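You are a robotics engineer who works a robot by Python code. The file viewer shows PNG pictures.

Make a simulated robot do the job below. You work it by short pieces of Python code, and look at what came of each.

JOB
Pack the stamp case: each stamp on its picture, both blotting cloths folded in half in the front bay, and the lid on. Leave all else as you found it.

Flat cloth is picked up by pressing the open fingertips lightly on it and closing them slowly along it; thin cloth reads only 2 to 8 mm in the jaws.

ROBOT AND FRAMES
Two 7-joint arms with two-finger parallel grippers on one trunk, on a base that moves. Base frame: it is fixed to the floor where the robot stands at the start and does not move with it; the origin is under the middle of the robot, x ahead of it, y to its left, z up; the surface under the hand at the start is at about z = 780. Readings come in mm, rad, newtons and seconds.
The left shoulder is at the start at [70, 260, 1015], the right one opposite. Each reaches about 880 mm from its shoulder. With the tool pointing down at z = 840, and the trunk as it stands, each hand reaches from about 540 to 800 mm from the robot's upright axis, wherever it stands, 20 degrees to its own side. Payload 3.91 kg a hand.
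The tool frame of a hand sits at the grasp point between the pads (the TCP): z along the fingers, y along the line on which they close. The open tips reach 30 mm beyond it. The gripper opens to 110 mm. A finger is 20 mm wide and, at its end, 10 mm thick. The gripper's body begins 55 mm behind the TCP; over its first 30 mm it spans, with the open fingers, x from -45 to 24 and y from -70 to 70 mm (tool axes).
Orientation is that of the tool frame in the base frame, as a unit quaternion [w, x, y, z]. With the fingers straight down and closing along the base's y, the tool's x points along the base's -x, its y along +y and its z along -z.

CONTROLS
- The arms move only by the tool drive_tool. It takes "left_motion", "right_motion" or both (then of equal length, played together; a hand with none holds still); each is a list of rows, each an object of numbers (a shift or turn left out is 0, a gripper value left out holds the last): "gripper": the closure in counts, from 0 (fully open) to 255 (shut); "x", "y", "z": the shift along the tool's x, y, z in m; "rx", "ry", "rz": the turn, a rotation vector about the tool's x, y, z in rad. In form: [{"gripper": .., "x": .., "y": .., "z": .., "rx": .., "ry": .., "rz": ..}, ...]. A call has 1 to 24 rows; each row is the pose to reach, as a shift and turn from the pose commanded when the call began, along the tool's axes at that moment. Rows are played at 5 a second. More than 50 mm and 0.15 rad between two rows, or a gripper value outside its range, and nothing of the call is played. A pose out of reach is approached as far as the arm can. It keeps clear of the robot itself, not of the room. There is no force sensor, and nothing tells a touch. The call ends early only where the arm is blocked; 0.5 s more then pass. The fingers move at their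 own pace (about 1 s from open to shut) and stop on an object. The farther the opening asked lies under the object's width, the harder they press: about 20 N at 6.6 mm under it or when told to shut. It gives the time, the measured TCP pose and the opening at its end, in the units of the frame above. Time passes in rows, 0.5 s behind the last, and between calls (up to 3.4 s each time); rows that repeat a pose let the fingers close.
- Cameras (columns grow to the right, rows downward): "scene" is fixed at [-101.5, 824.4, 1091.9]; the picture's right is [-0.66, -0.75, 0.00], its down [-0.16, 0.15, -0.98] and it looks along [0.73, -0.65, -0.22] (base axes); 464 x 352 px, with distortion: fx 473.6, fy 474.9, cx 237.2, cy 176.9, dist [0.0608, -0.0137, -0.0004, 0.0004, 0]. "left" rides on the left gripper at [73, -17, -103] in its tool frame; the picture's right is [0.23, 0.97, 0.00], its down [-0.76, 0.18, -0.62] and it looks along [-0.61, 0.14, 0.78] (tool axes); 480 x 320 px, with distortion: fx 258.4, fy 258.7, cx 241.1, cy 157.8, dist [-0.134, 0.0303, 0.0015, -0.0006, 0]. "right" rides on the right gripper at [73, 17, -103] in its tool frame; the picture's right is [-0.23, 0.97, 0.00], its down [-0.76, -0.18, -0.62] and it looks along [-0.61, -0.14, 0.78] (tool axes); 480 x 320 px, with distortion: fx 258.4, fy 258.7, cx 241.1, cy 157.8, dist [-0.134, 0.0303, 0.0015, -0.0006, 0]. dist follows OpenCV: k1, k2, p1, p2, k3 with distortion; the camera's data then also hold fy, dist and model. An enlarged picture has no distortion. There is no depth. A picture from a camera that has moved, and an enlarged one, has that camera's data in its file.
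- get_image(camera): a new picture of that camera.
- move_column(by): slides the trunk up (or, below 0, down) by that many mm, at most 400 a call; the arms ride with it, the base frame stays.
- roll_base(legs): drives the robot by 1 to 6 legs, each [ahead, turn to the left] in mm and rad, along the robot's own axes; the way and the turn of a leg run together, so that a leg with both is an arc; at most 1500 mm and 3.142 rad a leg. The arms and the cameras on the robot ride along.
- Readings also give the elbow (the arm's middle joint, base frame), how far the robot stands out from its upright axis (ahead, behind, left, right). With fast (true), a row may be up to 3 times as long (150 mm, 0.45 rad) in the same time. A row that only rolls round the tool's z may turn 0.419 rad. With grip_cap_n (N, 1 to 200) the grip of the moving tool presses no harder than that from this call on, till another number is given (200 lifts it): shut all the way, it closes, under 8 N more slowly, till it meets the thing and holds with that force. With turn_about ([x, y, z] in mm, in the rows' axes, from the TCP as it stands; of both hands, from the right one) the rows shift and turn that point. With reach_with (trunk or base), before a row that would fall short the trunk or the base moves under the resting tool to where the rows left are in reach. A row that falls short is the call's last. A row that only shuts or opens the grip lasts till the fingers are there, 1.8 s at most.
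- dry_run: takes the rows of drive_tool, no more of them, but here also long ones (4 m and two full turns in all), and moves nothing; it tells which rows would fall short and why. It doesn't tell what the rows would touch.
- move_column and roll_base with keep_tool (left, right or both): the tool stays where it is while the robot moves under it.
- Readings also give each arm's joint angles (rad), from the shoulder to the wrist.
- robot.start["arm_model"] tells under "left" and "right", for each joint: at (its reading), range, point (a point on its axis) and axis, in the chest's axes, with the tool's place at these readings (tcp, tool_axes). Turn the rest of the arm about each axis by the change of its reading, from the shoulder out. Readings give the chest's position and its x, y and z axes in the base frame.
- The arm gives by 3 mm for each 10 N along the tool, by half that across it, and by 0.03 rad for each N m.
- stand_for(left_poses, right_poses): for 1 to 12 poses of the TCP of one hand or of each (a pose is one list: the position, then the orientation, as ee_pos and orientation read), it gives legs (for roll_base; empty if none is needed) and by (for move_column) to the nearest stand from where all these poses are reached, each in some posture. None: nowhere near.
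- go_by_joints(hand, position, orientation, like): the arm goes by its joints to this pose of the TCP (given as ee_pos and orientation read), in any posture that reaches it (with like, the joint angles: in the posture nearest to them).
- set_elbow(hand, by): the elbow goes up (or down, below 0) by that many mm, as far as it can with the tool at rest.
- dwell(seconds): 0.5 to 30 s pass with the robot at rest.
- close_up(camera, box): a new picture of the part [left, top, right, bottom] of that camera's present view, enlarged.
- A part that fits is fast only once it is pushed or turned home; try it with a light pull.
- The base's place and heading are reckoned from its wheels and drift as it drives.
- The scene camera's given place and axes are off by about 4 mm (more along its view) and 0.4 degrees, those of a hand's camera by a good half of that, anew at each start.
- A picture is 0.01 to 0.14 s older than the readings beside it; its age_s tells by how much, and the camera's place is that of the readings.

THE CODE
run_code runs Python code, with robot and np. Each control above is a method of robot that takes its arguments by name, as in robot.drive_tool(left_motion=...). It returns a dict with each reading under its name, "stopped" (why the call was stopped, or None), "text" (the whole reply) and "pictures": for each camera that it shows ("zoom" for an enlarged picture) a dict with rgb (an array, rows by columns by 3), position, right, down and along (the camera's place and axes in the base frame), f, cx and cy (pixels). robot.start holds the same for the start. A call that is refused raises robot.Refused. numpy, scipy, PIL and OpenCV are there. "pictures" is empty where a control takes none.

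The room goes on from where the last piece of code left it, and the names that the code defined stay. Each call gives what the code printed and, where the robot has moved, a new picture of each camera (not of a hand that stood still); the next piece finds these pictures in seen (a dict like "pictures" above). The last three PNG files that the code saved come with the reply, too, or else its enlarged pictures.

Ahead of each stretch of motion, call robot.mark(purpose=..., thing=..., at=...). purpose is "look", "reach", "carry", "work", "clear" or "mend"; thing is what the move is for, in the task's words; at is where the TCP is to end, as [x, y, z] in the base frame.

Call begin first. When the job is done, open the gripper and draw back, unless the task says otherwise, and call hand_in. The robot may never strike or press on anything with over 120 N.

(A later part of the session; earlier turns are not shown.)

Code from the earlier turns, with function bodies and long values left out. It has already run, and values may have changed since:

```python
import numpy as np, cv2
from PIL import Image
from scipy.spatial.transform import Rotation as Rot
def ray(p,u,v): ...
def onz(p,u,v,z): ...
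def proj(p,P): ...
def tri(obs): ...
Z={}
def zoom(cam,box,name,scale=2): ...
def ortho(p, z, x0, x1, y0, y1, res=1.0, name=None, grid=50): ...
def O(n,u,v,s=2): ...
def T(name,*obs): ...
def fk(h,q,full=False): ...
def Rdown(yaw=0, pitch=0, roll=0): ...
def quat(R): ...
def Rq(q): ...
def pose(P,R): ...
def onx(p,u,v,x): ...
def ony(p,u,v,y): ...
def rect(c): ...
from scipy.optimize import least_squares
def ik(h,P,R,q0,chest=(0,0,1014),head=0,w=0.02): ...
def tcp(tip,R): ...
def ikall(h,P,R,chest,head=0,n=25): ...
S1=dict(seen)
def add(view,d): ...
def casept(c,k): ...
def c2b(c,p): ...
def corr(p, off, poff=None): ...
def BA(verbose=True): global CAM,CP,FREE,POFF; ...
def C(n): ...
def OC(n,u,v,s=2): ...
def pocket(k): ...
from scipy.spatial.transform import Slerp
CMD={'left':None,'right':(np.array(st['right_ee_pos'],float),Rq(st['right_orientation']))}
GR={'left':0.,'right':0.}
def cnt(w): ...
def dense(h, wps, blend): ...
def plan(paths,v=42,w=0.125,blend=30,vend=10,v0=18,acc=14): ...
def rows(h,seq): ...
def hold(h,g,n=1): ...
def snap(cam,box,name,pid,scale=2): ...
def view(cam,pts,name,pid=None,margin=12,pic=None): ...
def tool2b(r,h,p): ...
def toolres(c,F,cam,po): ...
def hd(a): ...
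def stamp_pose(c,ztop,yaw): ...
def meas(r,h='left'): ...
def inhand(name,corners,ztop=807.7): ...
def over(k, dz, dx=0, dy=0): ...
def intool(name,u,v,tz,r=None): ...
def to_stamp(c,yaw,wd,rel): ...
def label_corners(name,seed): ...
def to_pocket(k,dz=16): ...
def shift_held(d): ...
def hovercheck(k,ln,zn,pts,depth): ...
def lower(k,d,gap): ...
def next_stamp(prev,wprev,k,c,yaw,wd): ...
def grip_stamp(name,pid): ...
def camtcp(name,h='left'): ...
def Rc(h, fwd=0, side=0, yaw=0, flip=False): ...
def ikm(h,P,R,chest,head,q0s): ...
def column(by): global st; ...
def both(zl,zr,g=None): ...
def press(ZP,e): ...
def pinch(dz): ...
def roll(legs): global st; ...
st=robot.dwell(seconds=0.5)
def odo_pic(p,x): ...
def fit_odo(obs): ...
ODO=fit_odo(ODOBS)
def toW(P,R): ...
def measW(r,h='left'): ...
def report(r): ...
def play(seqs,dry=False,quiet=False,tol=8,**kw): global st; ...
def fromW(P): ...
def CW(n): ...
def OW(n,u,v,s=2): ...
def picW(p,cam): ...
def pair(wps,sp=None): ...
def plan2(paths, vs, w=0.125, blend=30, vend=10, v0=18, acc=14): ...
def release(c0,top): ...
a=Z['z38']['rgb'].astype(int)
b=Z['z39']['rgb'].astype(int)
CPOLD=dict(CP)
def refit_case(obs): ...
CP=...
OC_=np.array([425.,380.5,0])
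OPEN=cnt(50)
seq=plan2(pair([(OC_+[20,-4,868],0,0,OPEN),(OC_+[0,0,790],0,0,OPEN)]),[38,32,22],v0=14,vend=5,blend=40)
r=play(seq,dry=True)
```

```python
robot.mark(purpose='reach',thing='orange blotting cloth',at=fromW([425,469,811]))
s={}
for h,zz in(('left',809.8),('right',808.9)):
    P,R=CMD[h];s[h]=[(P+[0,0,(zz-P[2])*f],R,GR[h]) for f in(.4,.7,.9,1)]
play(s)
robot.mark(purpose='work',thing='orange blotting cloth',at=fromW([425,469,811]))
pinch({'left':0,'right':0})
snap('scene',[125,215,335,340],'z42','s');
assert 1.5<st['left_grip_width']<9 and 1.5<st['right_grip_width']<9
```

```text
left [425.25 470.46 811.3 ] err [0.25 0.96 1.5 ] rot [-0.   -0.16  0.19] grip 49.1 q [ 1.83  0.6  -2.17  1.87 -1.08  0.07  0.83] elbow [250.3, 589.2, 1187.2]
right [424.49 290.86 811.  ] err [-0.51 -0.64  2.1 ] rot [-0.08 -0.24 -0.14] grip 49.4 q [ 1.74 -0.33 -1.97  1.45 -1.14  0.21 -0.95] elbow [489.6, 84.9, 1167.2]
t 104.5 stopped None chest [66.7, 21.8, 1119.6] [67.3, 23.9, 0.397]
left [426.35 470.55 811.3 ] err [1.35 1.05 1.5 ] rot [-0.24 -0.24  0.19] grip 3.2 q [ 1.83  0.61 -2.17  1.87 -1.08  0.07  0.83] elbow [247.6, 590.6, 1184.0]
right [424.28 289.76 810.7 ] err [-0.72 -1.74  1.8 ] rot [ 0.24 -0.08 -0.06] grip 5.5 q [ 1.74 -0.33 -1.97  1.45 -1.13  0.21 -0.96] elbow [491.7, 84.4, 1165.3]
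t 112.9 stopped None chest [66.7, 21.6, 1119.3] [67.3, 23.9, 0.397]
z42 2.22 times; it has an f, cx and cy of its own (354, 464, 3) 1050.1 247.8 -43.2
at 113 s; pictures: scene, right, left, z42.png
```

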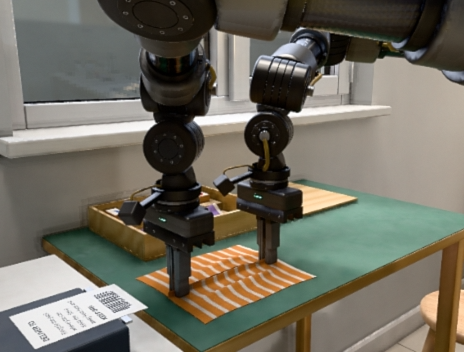

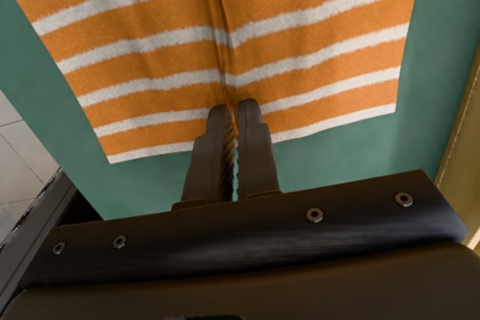

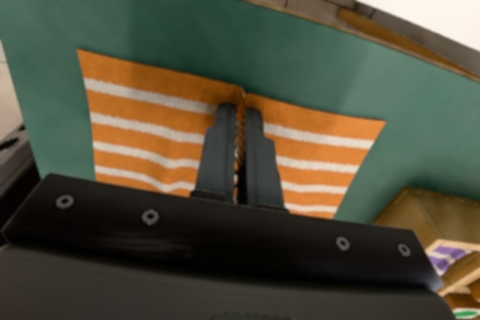

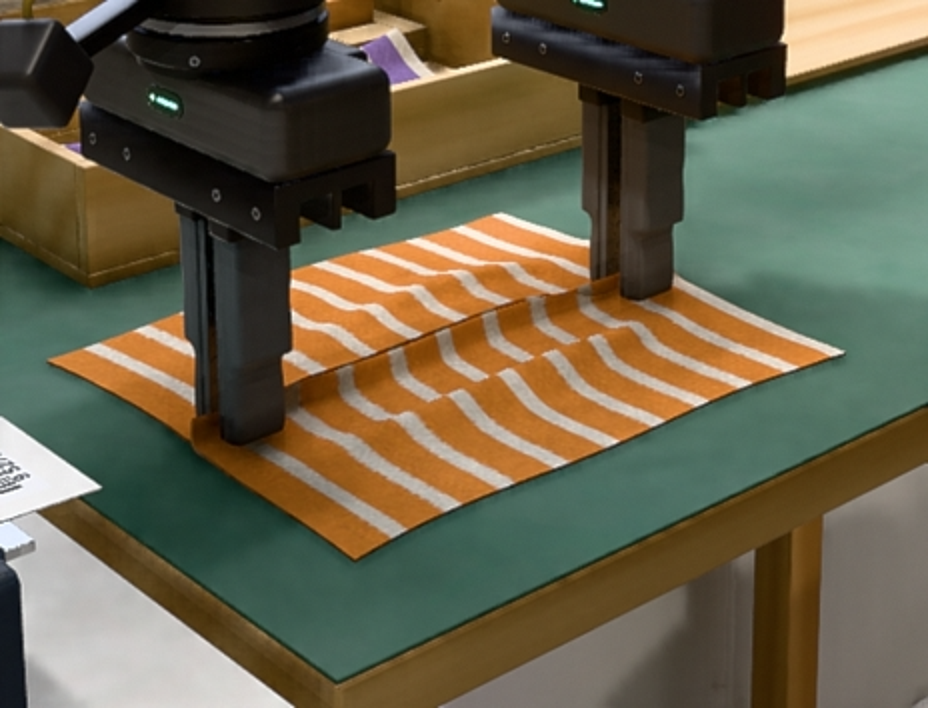

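```python
seq=plan2(pair([(OC_+[0,0,900],0,0)]),[14,24],v0=6,acc=4,vend=8)
r=play(seq,dry=True);assert 'every row' in r['text']
robot.mark(purpose='work',thing='orange blotting cloth',at=fromW([425,469,930]))
play(seq)
snap('scene',[140,150,320,290],'z43','s');
```

```text
10 rows; every row is in reach
left [424.33 469.18 927.  ] err [-0.67 -0.32 -3.  ] rot [-0.41 -0.08  0.19] grip 3.1 q [ 2.07  0.62 -2.12  1.93 -1.2   0.3   0.87] elbow [221.1, 589.5, 1258.9]
right [425.1  291.25 932.  ] err [ 0.1  -0.25  2.  ] rot [ 0.08  0.08 -0.06] grip 2.7 q [ 1.96 -0.29 -1.8   1.49 -1.25  0.4  -0.95] elbow [483.2, 64.5, 1246.5]
t 115.4 stopped None chest [67.1, 22.5, 1118.8] [67.3, 23.9, 0.397]
z43 2.55 times; it has an f, cx and cy of its own (354, 464, 3) 1205.4 250.2 68.1
at 116 s; pictures: scene, right, left, z43.png
```

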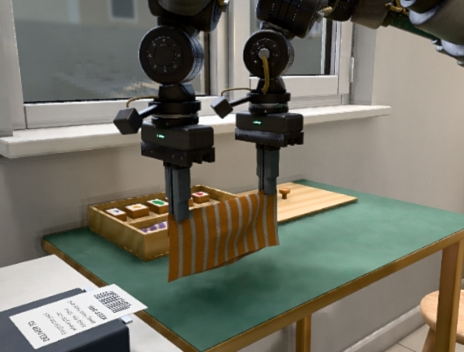

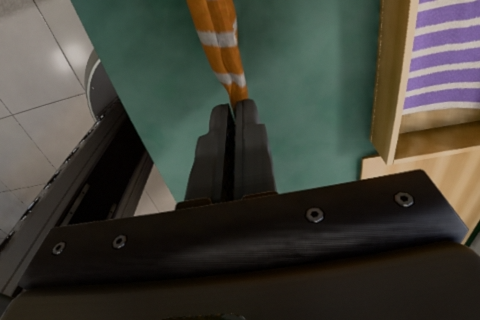

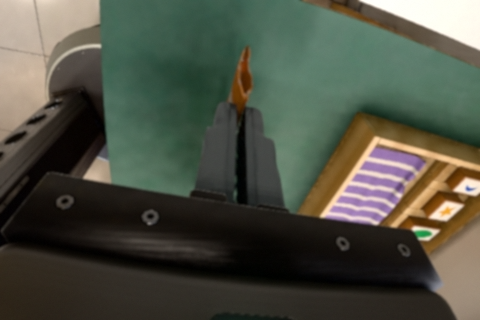

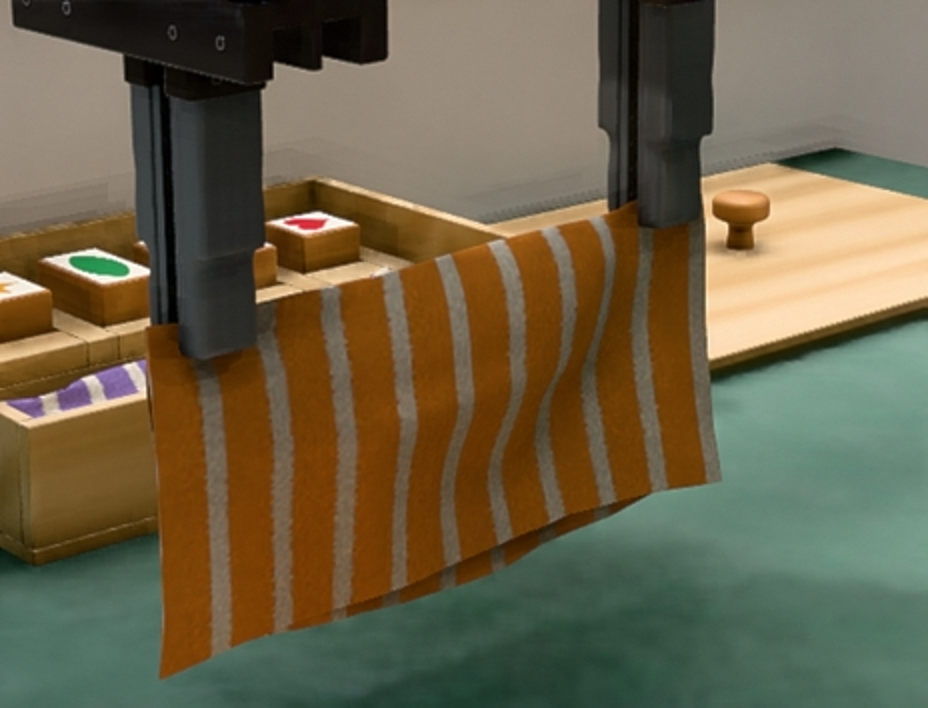

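```python
print('hang',onx(*OC('z43',161,678),424),onx(*OC('z43',720,481),424))
cy=CP['yaw'];YC=299
lay=[([500,YC+3,896],cy,0),([581,YC,882],cy,3),([615,YC,831],cy,8),([635,YC,805],cy,10),([674,YC,803],cy,10)]
seq=plan2(pair(lay),[26,25,20,17,14,12],v0=10,acc=6,vend=6,blend=[40,25,20,14])
r=play(seq,dry=True);assert 'every row' in r['text']
robot.mark(purpose='carry',thing='orange blotting cloth',at=fromW(seq['left'][-1][0]))
play(seq)
snap('scene',[100,150,270,265],'z44','s');
ortho(picW(robot.get_image(camera='left')['pictures']['left'],'left'),793,540,760,270,460,0.4,'o1');
ortho(picW(robot.get_image(camera='right')['pictures']['right'],'right'),793,540,760,130,320,0.4,'o2');
```

```text
hang [424.   485.77 802.48] [424.  260.5 804.2]
18 rows; every row is in reach
left [670.17 390.   829.1 ] err [ 0.08  1.94 -3.44] rot [-0.25 -0.3   0.03] grip 3.1 q [ 1.71  0.01 -2.2   0.89 -0.97  0.4   0.61] elbow [386.7, 419.8, 1156.3]
right [666.93 211.53 832.2 ] err [-0.56  1.44 -0.34] rot [-0.19 -0.22  0.28] grip 2.7 q [ 1.78 -0.08 -2.18  1.18 -1.08  0.25 -1.45] elbow [553.6, 6.9, 1182.1]
t 120.8 stopped None chest [67.1, 22.3, 1119.0] [67.2, 23.9, 0.397]
z44 2.74 times; it has an f, cx and cy of its own (354, 464, 3) 1297.8 374.2 93.8
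at 121 s; pictures: scene, right, left, z44.png, o1.png, o2.png
```

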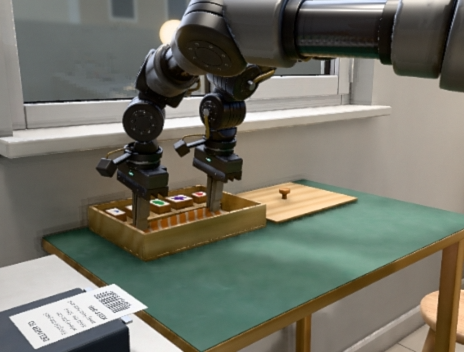

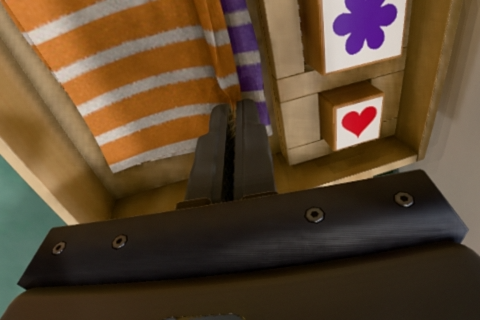

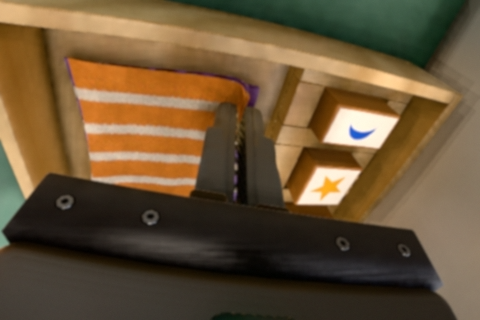

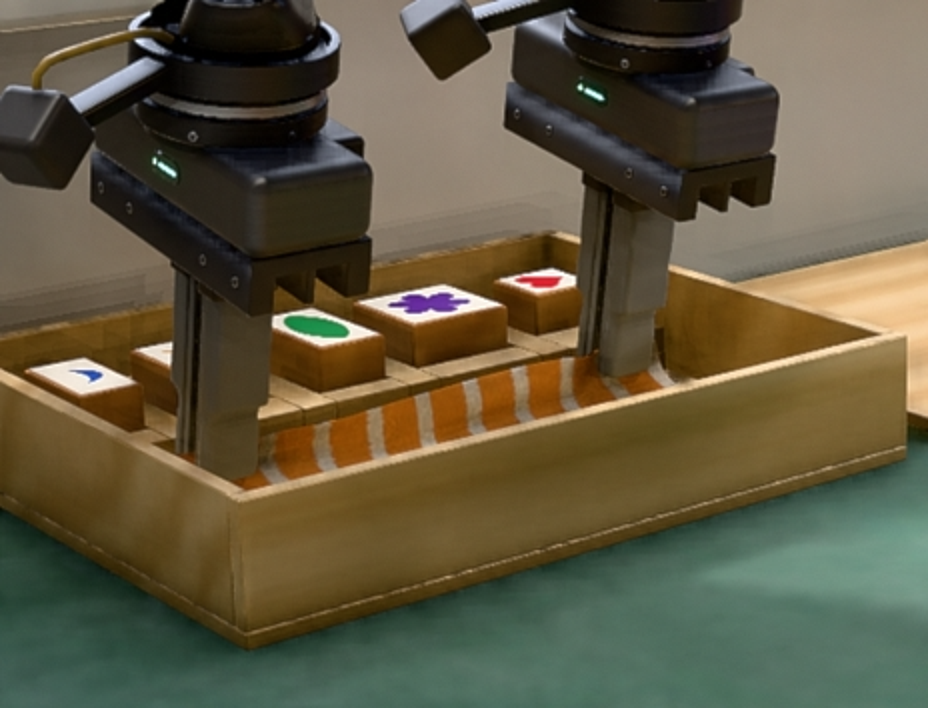

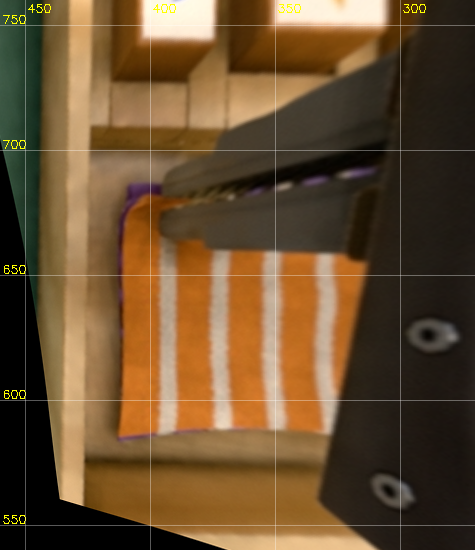

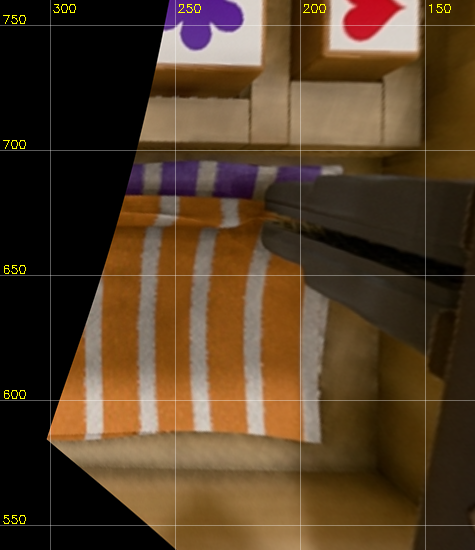

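```python
robot.mark(purpose='clear',thing='orange blotting cloth',at=fromW([655,390,905]))
g=cnt(18);x,y,z=674,YC,803
s=plan2(pair([([x+2,y,z+7],cy,10,g),([x+14,y,z+11],cy,10,g),([x+14,y,z+45],cy,10,g),([650,y-5,885],cy,8,cnt(34))]),[6,7,9,22,28],v0=7,acc=6,vend=14,blend=[2,4,18])
r=play(s,dry=True);assert 'every row' in r['text']
play({h:hold(h,g) for h in CMD},quiet=True);play(s)
snap('scene',[100,150,270,265],'z45','s');
ortho(picW(robot.get_image(camera='left')['pictures']['left'],'left'),793,540,760,150,460,0.4,'o1');
ortho(picW(robot.get_image(camera='right')['pictures']['right'],'right'),793,540,760,130,320,0.4,'o2');
```

```text
9 rows; every row is in reach
left [646.3  385.13 912.  ] err [-0.82  2.08 -2.71] rot [-0.   -0.11  0.05] grip 33.8 q [ 1.87  0.07 -2.12  1.05 -1.12  0.43  0.64] elbow [371.8, 431.8, 1216.0]
right [645.54 205.12 915.  ] err [1.01 0.05 0.29] rot [ 0.14 -0.12  0.39] grip 34.1 q [ 1.94 -0.02 -2.08  1.31 -1.18  0.34 -1.42] elbow [550.4, -15.1, 1238.2]
t 123.9 stopped None chest [67.1, 22.5, 1119.0] [67.3, 23.9, 0.397]
z45 2.74 times; it has an f, cx and cy of its own (354, 464, 3) 1297.8 374.2 93.8
at 124 s; pictures: scene, right, left, z45.png, o1.png, o2.png
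```

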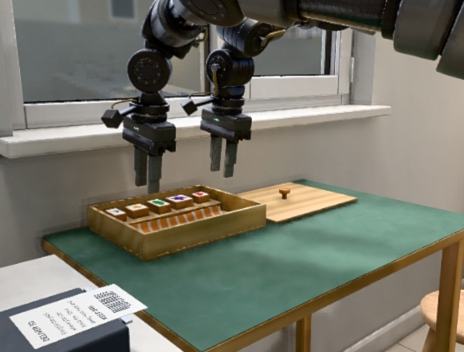

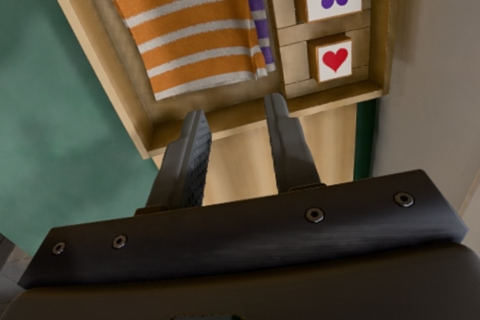

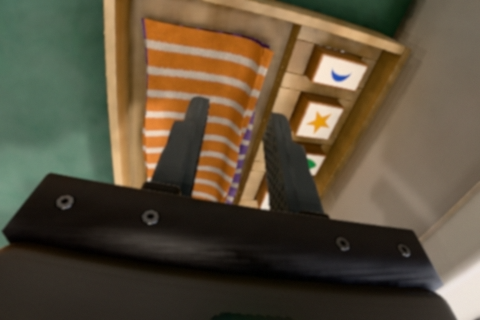

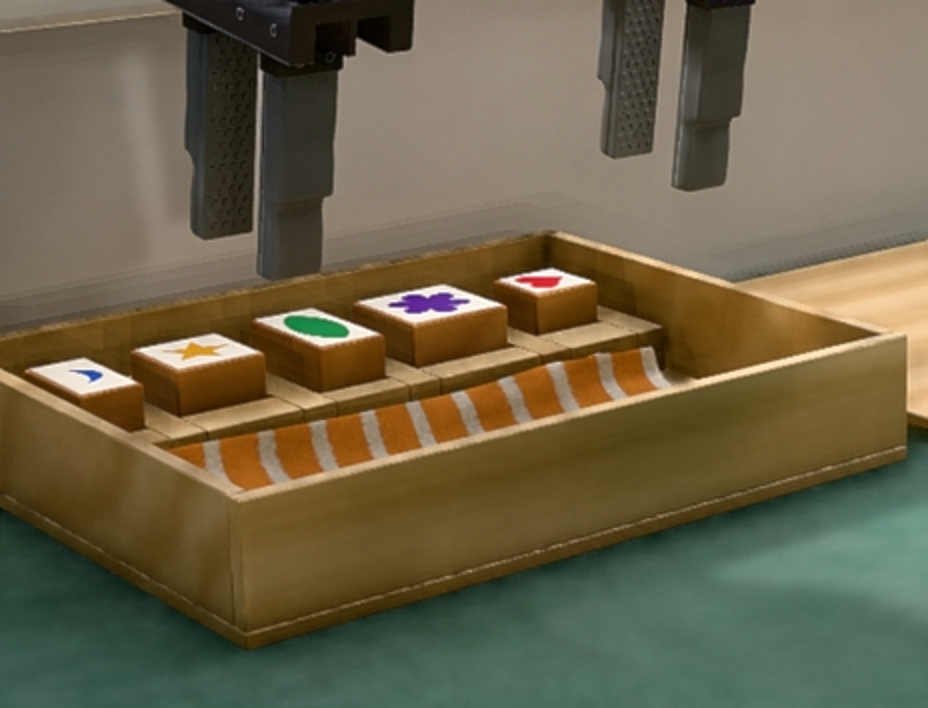

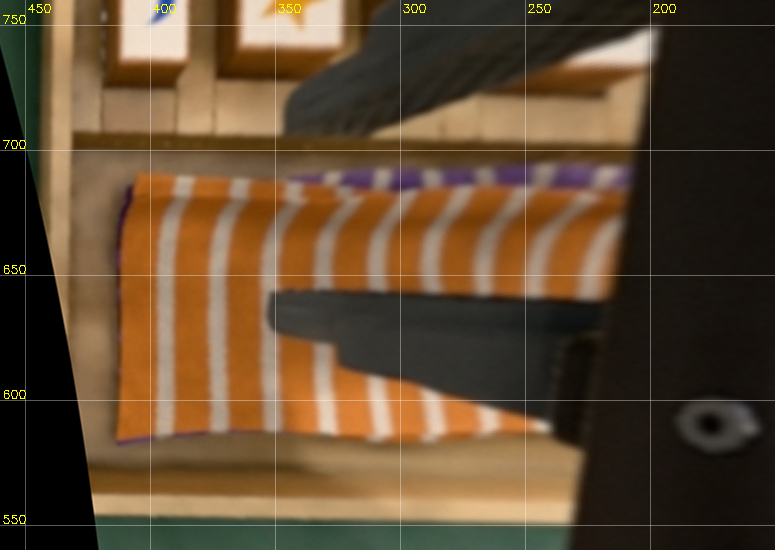

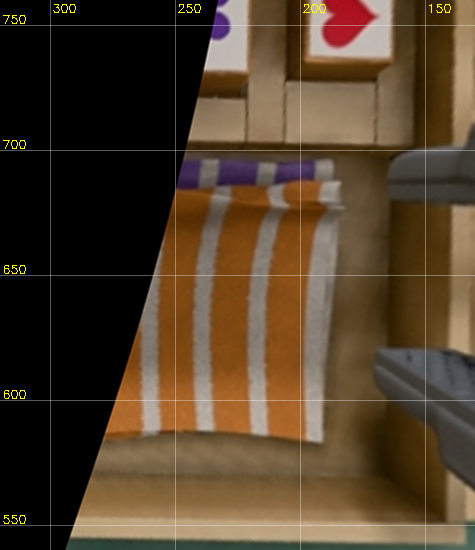

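```python
snap('right',[120,0,300,115],'r9','R4');
snap('left',[130,0,380,170],'l32','L23');
snap('scene',[130,190,234,250],'z46','s');
```

```text
r9 2.47 times; it has an f, cx and cy of its own (320, 480, 3) 638.4 324.9 425.1
l32 1.72 times; it has an f, cx and cy of its own (320, 480, 3) 444.1 211.7 298.4
z46 4.47 times; it has an f, cx and cy of its own (354, 464, 3) 2118.5 478.1 -15.0
at 124 s; pictures: r9.png, l32.png, z46.png
```

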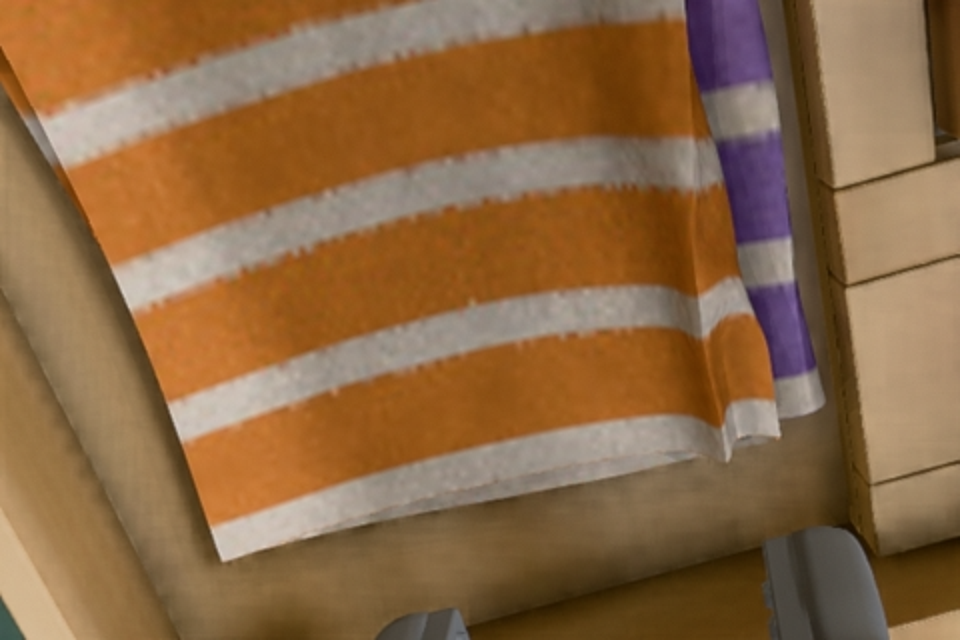

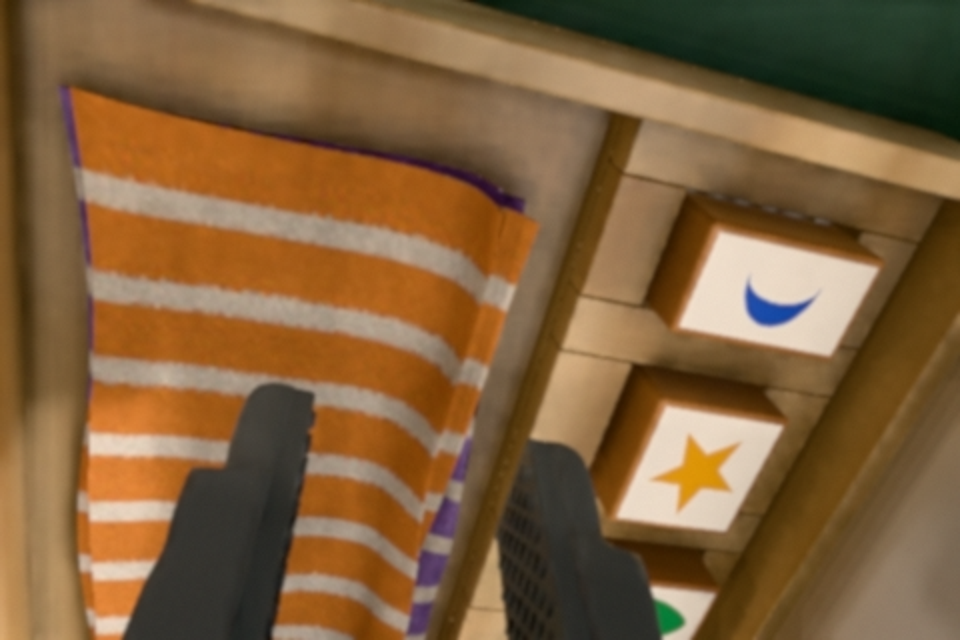

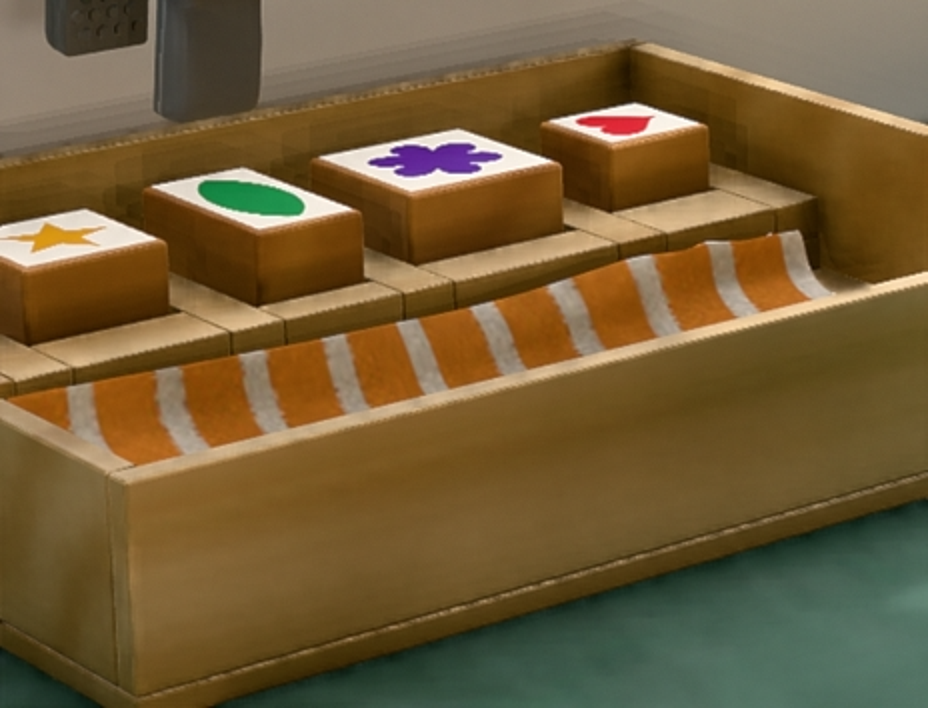

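```python
T('fold R end',OC('z46',800,231),OW('r9',728,462));T('fold stripe2',OC('z46',718,242),OW('r9',705,322));T('fold stripe3',OC('z46',641,256),OW('r9',695,165));T('fold L',OC('z46',80,384),OW('l32',489,288))
T('star top',OC('z46',52,237),OW('l32',696,472));
print('moon top',rect([onz(*OW('l32',*o),821.3) for o in [(718,230),(878,266),(830,357),(676,329)]]))
# lid
snap('scene',[262,175,306,209],'z47','s');snap('scene',[225,165,365,235],'z48','s');
LFL,LFR=FREE['lidFL'],FREE['lidFR'];print(LFL,LFR,np.linalg.norm(LFL-LFR),'lid yaw',np.degrees(np.arctan2(-(LFL-LFR)[0],(LFL-LFR)[1])))
print('lid BR',onz(*OC('z6',433,236),788.3))
p=corr(S1['right'],CAM['right'],POFF['R1']);print([onz(p,*u,788.3) for u in((191,65),(317,38),(323,126),(218,146))])
```

```text
fold R end [676.65 187.84 805.16] [1.2 1.2]
fold stripe2 [677.72 212.37 806.8 ] [1.5 1.5]
fold stripe3 [680.78 234.3  806.66] [0.9 0.9]
fold L [678.03 391.34 808.73] [1.4 1.4]
star top [742.81 359.05 821.99] [0.2 0.2]
moon top (array([742.7 , 406.09]), np.float64(42.2), np.float64(-0.7), np.float64(22.7), np.float64(-90.2))
z47 10.46 times; it has an f, cx and cy of its own (354, 464, 3) 4952.0 -256.7 19.5
z48 3.33 times; it has an f, cx and cy of its own (354, 464, 3) 1576.1 40.6 100.7
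[552.15 136.06 788.28] [ 551.62 -149.09  788.32] 285.1451687514838 lid yaw -0.10651878366149396
lid BR [ 779.31 -152.22  788.3 ]
[array([ 550.14, -148.14,  788.3 ]), array([552.56, 135.73, 788.3 ]), array([781.79, 137.25, 788.3 ]), array([ 782.99, -151.15,  788.3 ])]
at 124 s; pictures: z47.png, z48.png
```

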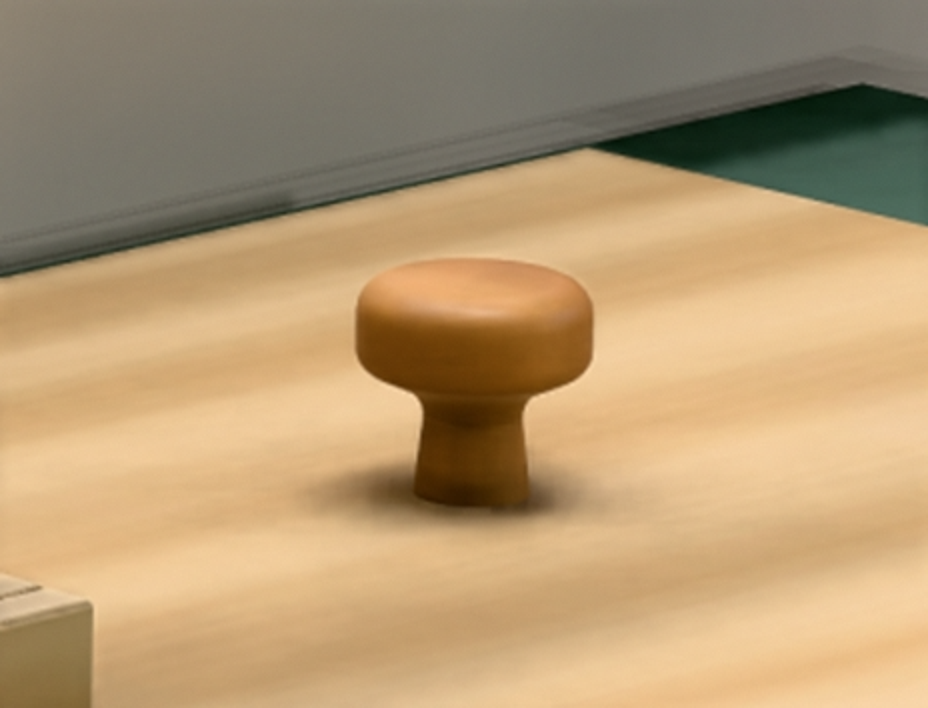

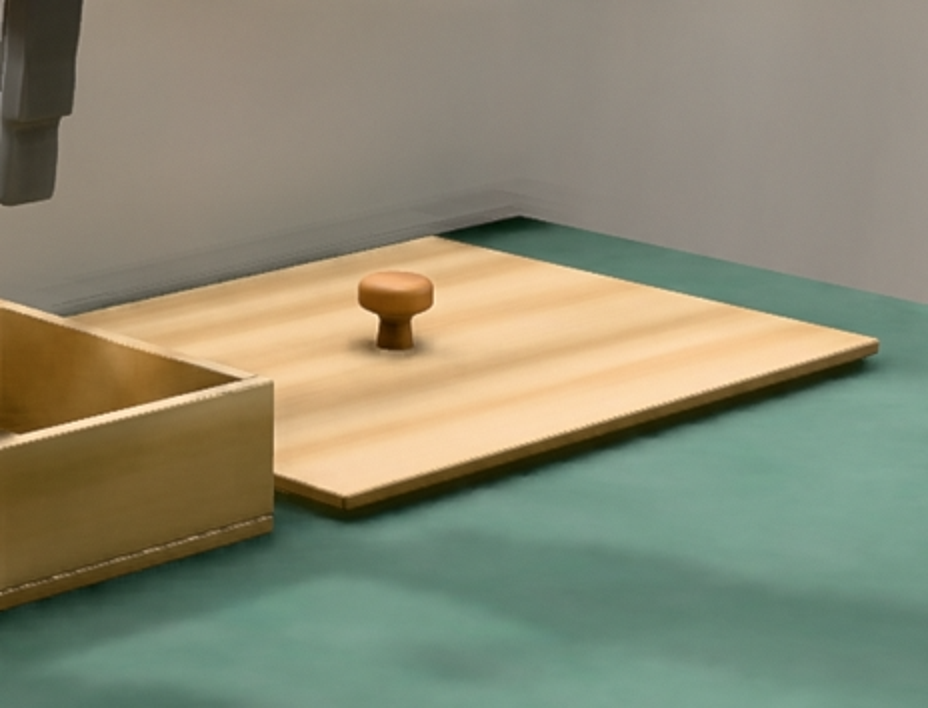

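```python
RK=Rc('right',0,22,-30,True)
KN=np.array([664.5,-6.7,0]);tipK=KN+4.6*hd(60)+[0,0,796]
PKn=tcp(tipK,RK);print(RK[:,2],PKn)
RLp=Rdown(-50,5);PLp=np.array([450,470,1000.])
P0,R0=CMD['left'];mid=Slerp([0,1],Rot.from_matrix([R0,RLp]))(.8).as_matrix()
seq=plan2({'right':[(PKn-25*RK[:,2]+[0,0,50],RK,cnt(52)),(PKn,RK,cnt(52))],'left':[(P0+(PLp-P0)*.8,mid,cnt(60)),(PLp,RLp,cnt(70))]},[38,30,16],v0=14,vend=5,blend=30)
r=play(seq,dry=True);assert 'every row' in r['text']
CC=c2b(CP,(CP['D']/2,CP['W']/2,0));print(CC)
Rz=Rot.from_euler('z',CP['yaw']+0.1,degrees=True).as_matrix()
Pend=np.r_[CC[:2],0]+Rz@(PKn-KN)+[0,0,44.5]
r=robot.dry_run(right_motion=rows('right',[(PKn,RK,0),(PKn+[0,0,64],RK,0),((PKn+Pend)/2+[0,0,42],RK,0),(Pend+[0,0,20],Rz@RK,0),(Pend,Rz@RK,0)]),left_motion=rows('left',[(PLp,RLp,0)]*5));print(r['text'])
assert 'every row' in r['text']
robot.mark(purpose='reach',thing='lid',at=fromW(PKn))
play(seq)
snap('right',[160,40,320,160],'r10','R5');
snap('scene',[250,160,328,220],'z49','s');
```

```text
[ 0.19  0.32 -0.93] [661.18 -12.45 823.82]
12 rows; every row is in reach
[676.14 299.67 780.1 ]
every row is in reach
left [448.76 471.14 996.8 ] err [-1.24  1.14 -3.2 ] rot [-0.2  -0.21 -0.27] grip 70.0 q [ 2.15  0.64 -2.03  1.82 -1.26  0.44  1.47] elbow [203.8, 582.3, 1285.6]
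right [659.83 -14.49 823.1 ] err [-1.35 -2.05 -0.72] rot [-0.09  0.03  0.02] grip 51.8 q [ 1.74  0.8  -2.04  1.97 -0.87 -0.19 -1.13] elbow [588.5, -312.3, 1155.5]
t 126.9 stopped None chest [66.6, 22.7, 1121.0] [67.2, 23.9, 0.397]
r10 2.56 times; it has an f, cx and cy of its own (320, 480, 3) 660.5 242.7 314.3
z49 5.93 times; it has an f, cx and cy of its own (354, 464, 3) 2806.6 -74.5 99.9
at 127 s; pictures: scene, right, left, r10.png, z49.png
```

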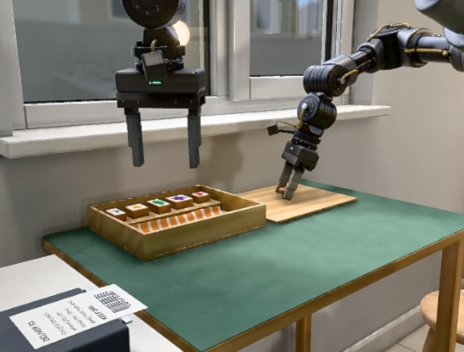

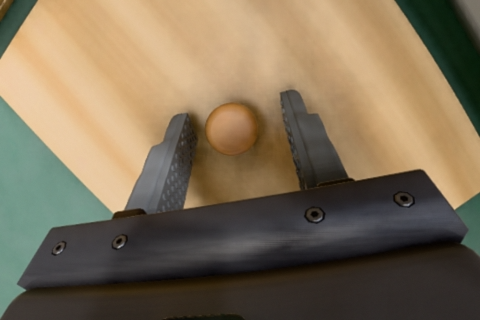

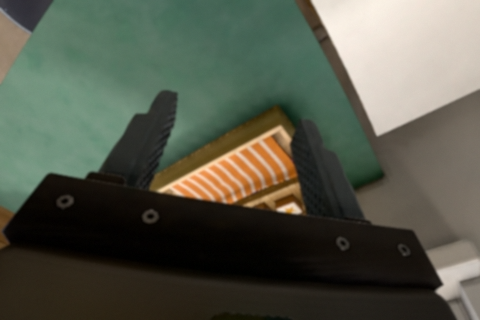

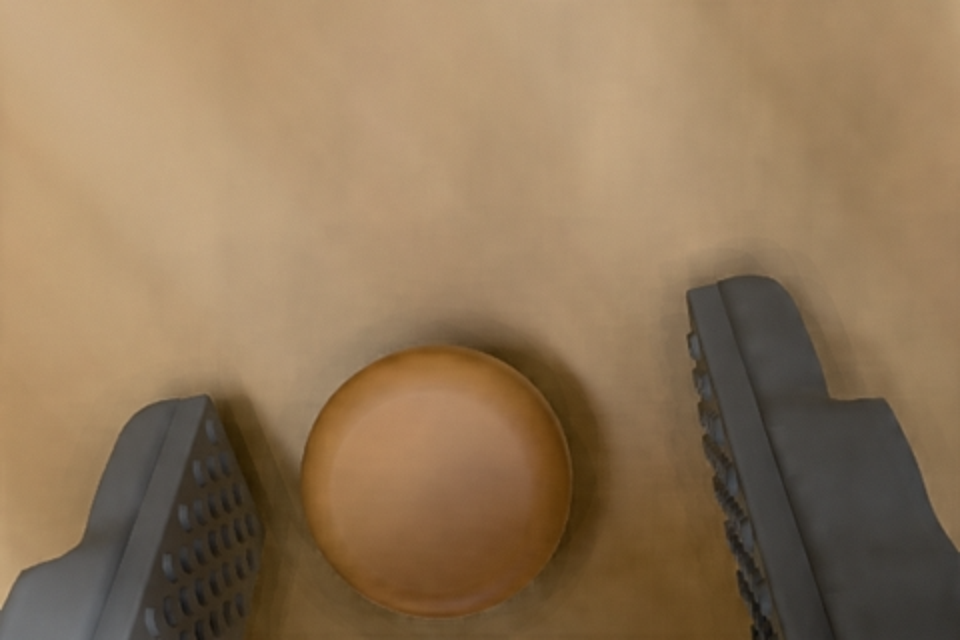

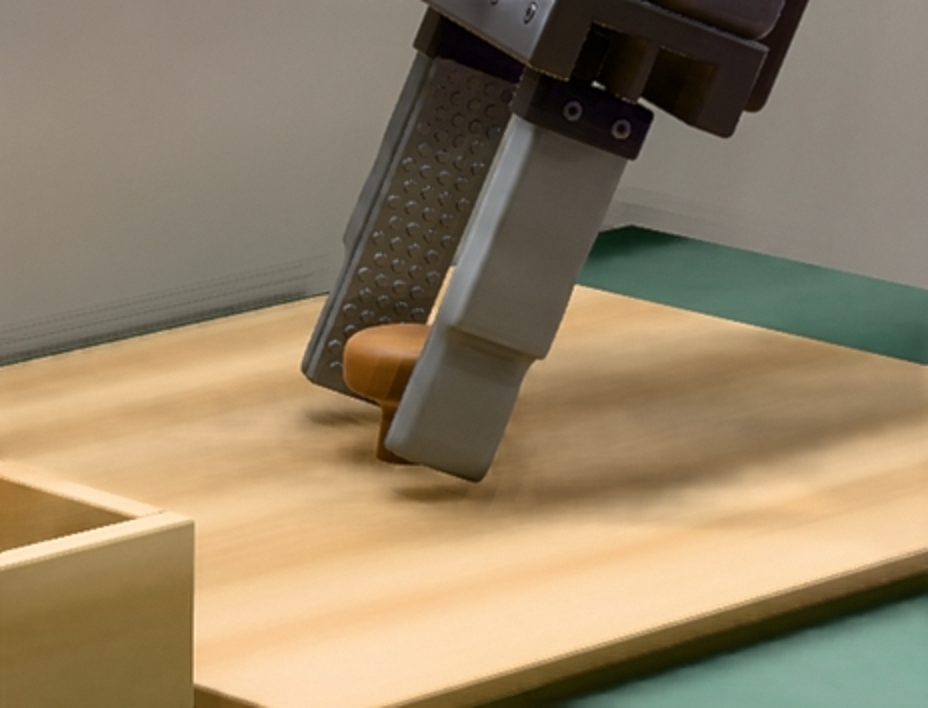

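```python
p=CW('r10');Rm=CMD['right'][1];Pc=np.array(odo_pic(Z['r10'],ODO)['position'])-Rm@np.array([73,17,-103.]);print('tcp',Pc,CMD['right'][0])
k=onz(*OW('r10',437,481),810);print(k,Rm.T@(k-Pc))
for uv in((209,395),(265,535),(687,289)):
    o,d=ray(*OW('r10',*uv));o=Rm.T@(o-Pc);d=Rm.T@d;print(o+d*(30-o[2])/d[2])
```

```text
tcp [659.8  -13.89 825.15] [661.18 -12.45 823.82]
[660.62  -8.31 810.  ] [-0.81 -2.08 16.02]
[  7.48 -26.65  30.  ]
[-11.99 -26.82  30.  ]
[ 7.8  27.08 30.  ]
at 127 s; pictures: none, as the robot has not moved
```

```python
P0,R0=CMD['right'];P1=P0+R0@np.array([0.8,-1.5,0])
robot.mark(purpose='reach',thing='lid',at=fromW(P1))
play({'right':[(P1,R0,g) for g in (cnt(40),cnt(31),cnt(26),255)]})
assert 23<st['right_grip_width']<31
snap('scene',[225,165,365,235],'z50','s')
STG=st;PG=CMD['right'][0].copy()
robot.mark(purpose='carry',thing='lid',at=fromW(Pend))
seq=plan2({'right':[(P1+[0,0,66],R0)]},[12,18],v0=6,acc=5,vend=8)
play(seq)
snap('scene',[215,125,375,235],'z51','s');
```

```text
left [448.76 471.04 996.8 ] err [-1.24  1.04 -3.2 ] rot [-0.2  -0.21 -0.27] grip 70.0 q [ 2.15  0.64 -2.03  1.82 -1.26  0.44  1.47] elbow [203.8, 582.3, 1285.6]
right [658.16 -12.17 823.7 ] err [-2.09 -1.11 -0.42] rot [-0.09  0.03  0.02] grip 27.2 q [ 1.74  0.8  -2.03  1.97 -0.87 -0.19 -1.13] elbow [590.6, -309.6, 1152.3]
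t 128.3 stopped None chest [66.5, 22.7, 1121.0] [67.3, 23.9, 0.397]
z50 3.33 times; it has an f, cx and cy of its own (354, 464, 3) 1576.1 40.6 100.7
left [448.96 471.14 996.7 ] err [-1.04  1.14 -3.3 ] rot [-0.2  -0.21 -0.27] grip 70.0 q [ 2.15  0.64 -2.03  1.82 -1.26  0.44  1.47] elbow [203.8, 582.3, 1285.6]
right [660.47 -11.8  891.1 ] err [ 0.21 -0.75  0.98] rot [-0.08  0.04 -0.08] grip 27.2 q [ 1.89  0.81 -2.    2.01 -0.97 -0.07 -1.05] elbow [580.5, -316.0, 1199.2]
t 130.1 stopped None chest [66.7, 22.7, 1121.1] [67.3, 23.9, 0.397]
z51 2.91 times; it has an f, cx and cy of its own (354, 464, 3) 1380.2 64.5 168.2
at 130 s; pictures: scene, right, z50.png, z51.png
```

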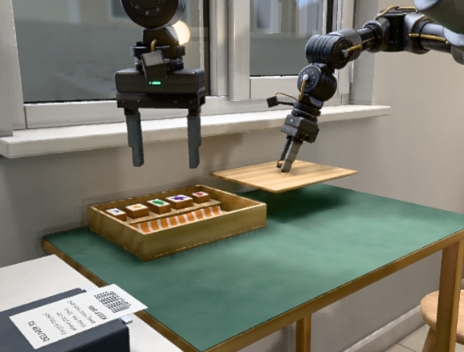

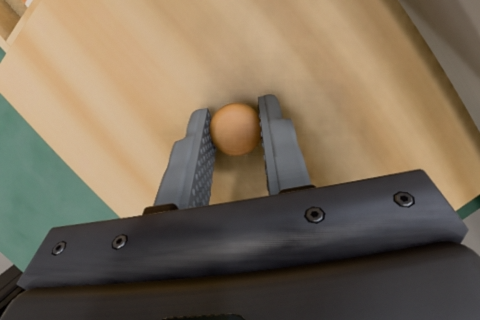

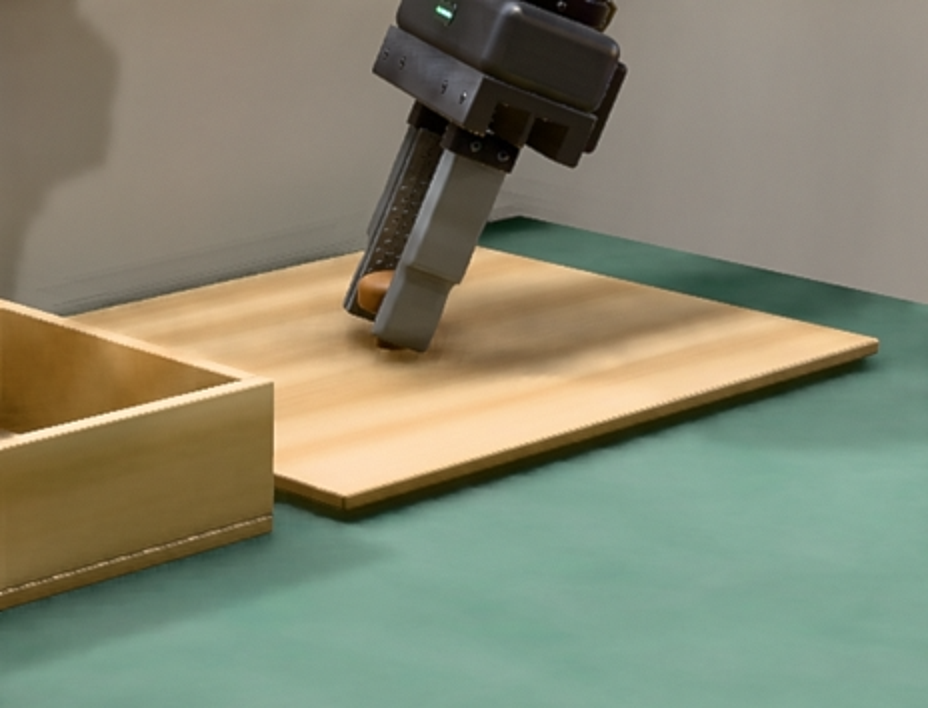

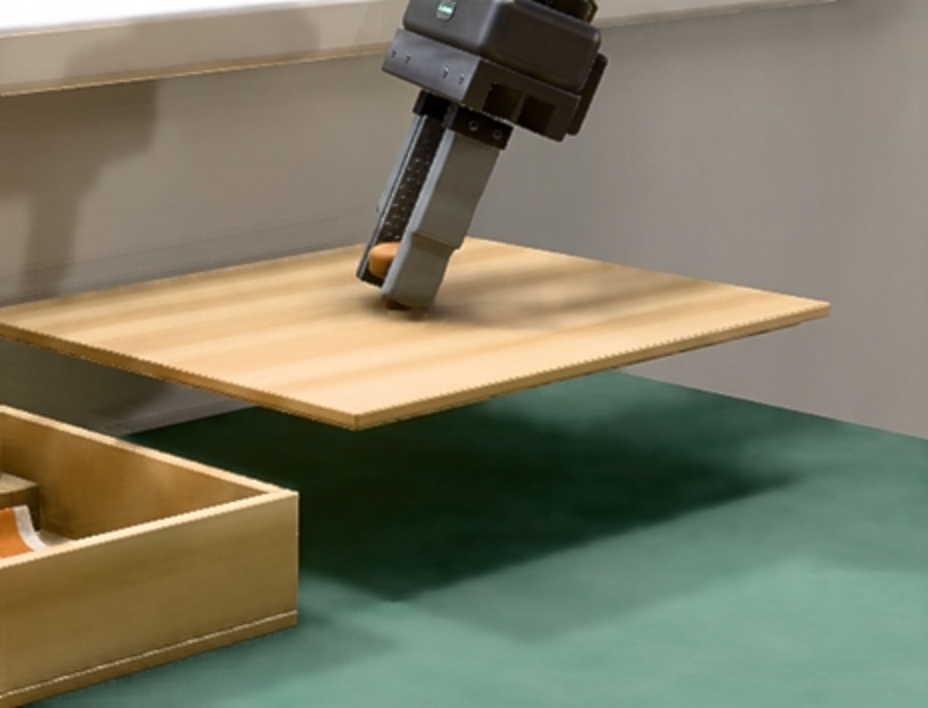

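```python
for P in (LFL,LFR): print((proj(C('z51'),P+[1,0,67])[0]+.5)*2-.5)
print(onx(*OC('z51',357,415),553),onx(*OC('z51',830,305),552.6))
Pg=np.array([659.2,-12.0,824.0])
R1=Rz@CMD['right'][1];Ph=np.r_[CC[:2],0]+Rz@(Pg-KN)+[0,0,54.5]
P0,R0=CMD['right']
seq=plan2({'right':[(Ph+[0,-14,12],R1),(Ph,R1)]},[28,20,8],v0=8,acc=5,vend=4,blend=10)
r=play(seq,dry=True);assert 'every row' in r['text']
robot.mark(purpose='carry',thing='lid',at=fromW(Ph+[0,0,-10]))
play(seq)
snap('scene',[80,185,184,265],'z52','s');
snap('scene',[195,175,283,243],'z53','s');
snap('left',[140,85,340,215],'l33','L24');
```

```text
[361.72 415.31]
[833.93 304.98]
[553.   138.64 855.86] [ 552.6  -146.2   855.72]
18 rows; every row is in reach
left [448.96 471.04 996.6 ] err [-1.04  1.04 -3.4 ] rot [-0.3  -0.16 -0.27] grip 70.0 q [ 2.15  0.64 -2.03  1.82 -1.26  0.43  1.47] elbow [203.8, 582.3, 1285.6]
right [671.87 295.17 877.  ] err [ 1.1   0.73 -1.5 ] rot [0.02 0.01 0.24] grip 27.2 q [ 1.75 -0.02 -1.96  1.15 -0.95  0.11 -0.97] elbow [561.8, -11.9, 1176.3]
t 134.6 stopped None chest [67.7, 22.3, 1121.1] [67.3, 23.9, 0.397]
z52 4.45 times; it has an f, cx and cy of its own (354, 464, 3) 2108.5 697.9 -36.0
z53 5.23 times; it has an f, cx and cy of its own (354, 464, 3) 2478.9 222.6 9.7
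l33 2.32 times; it has an f, cx and cy of its own (320, 480, 3) 600.3 242.5 179.3
at 135 s; pictures: scene, right, z52.png, z53.png, l33.png
```

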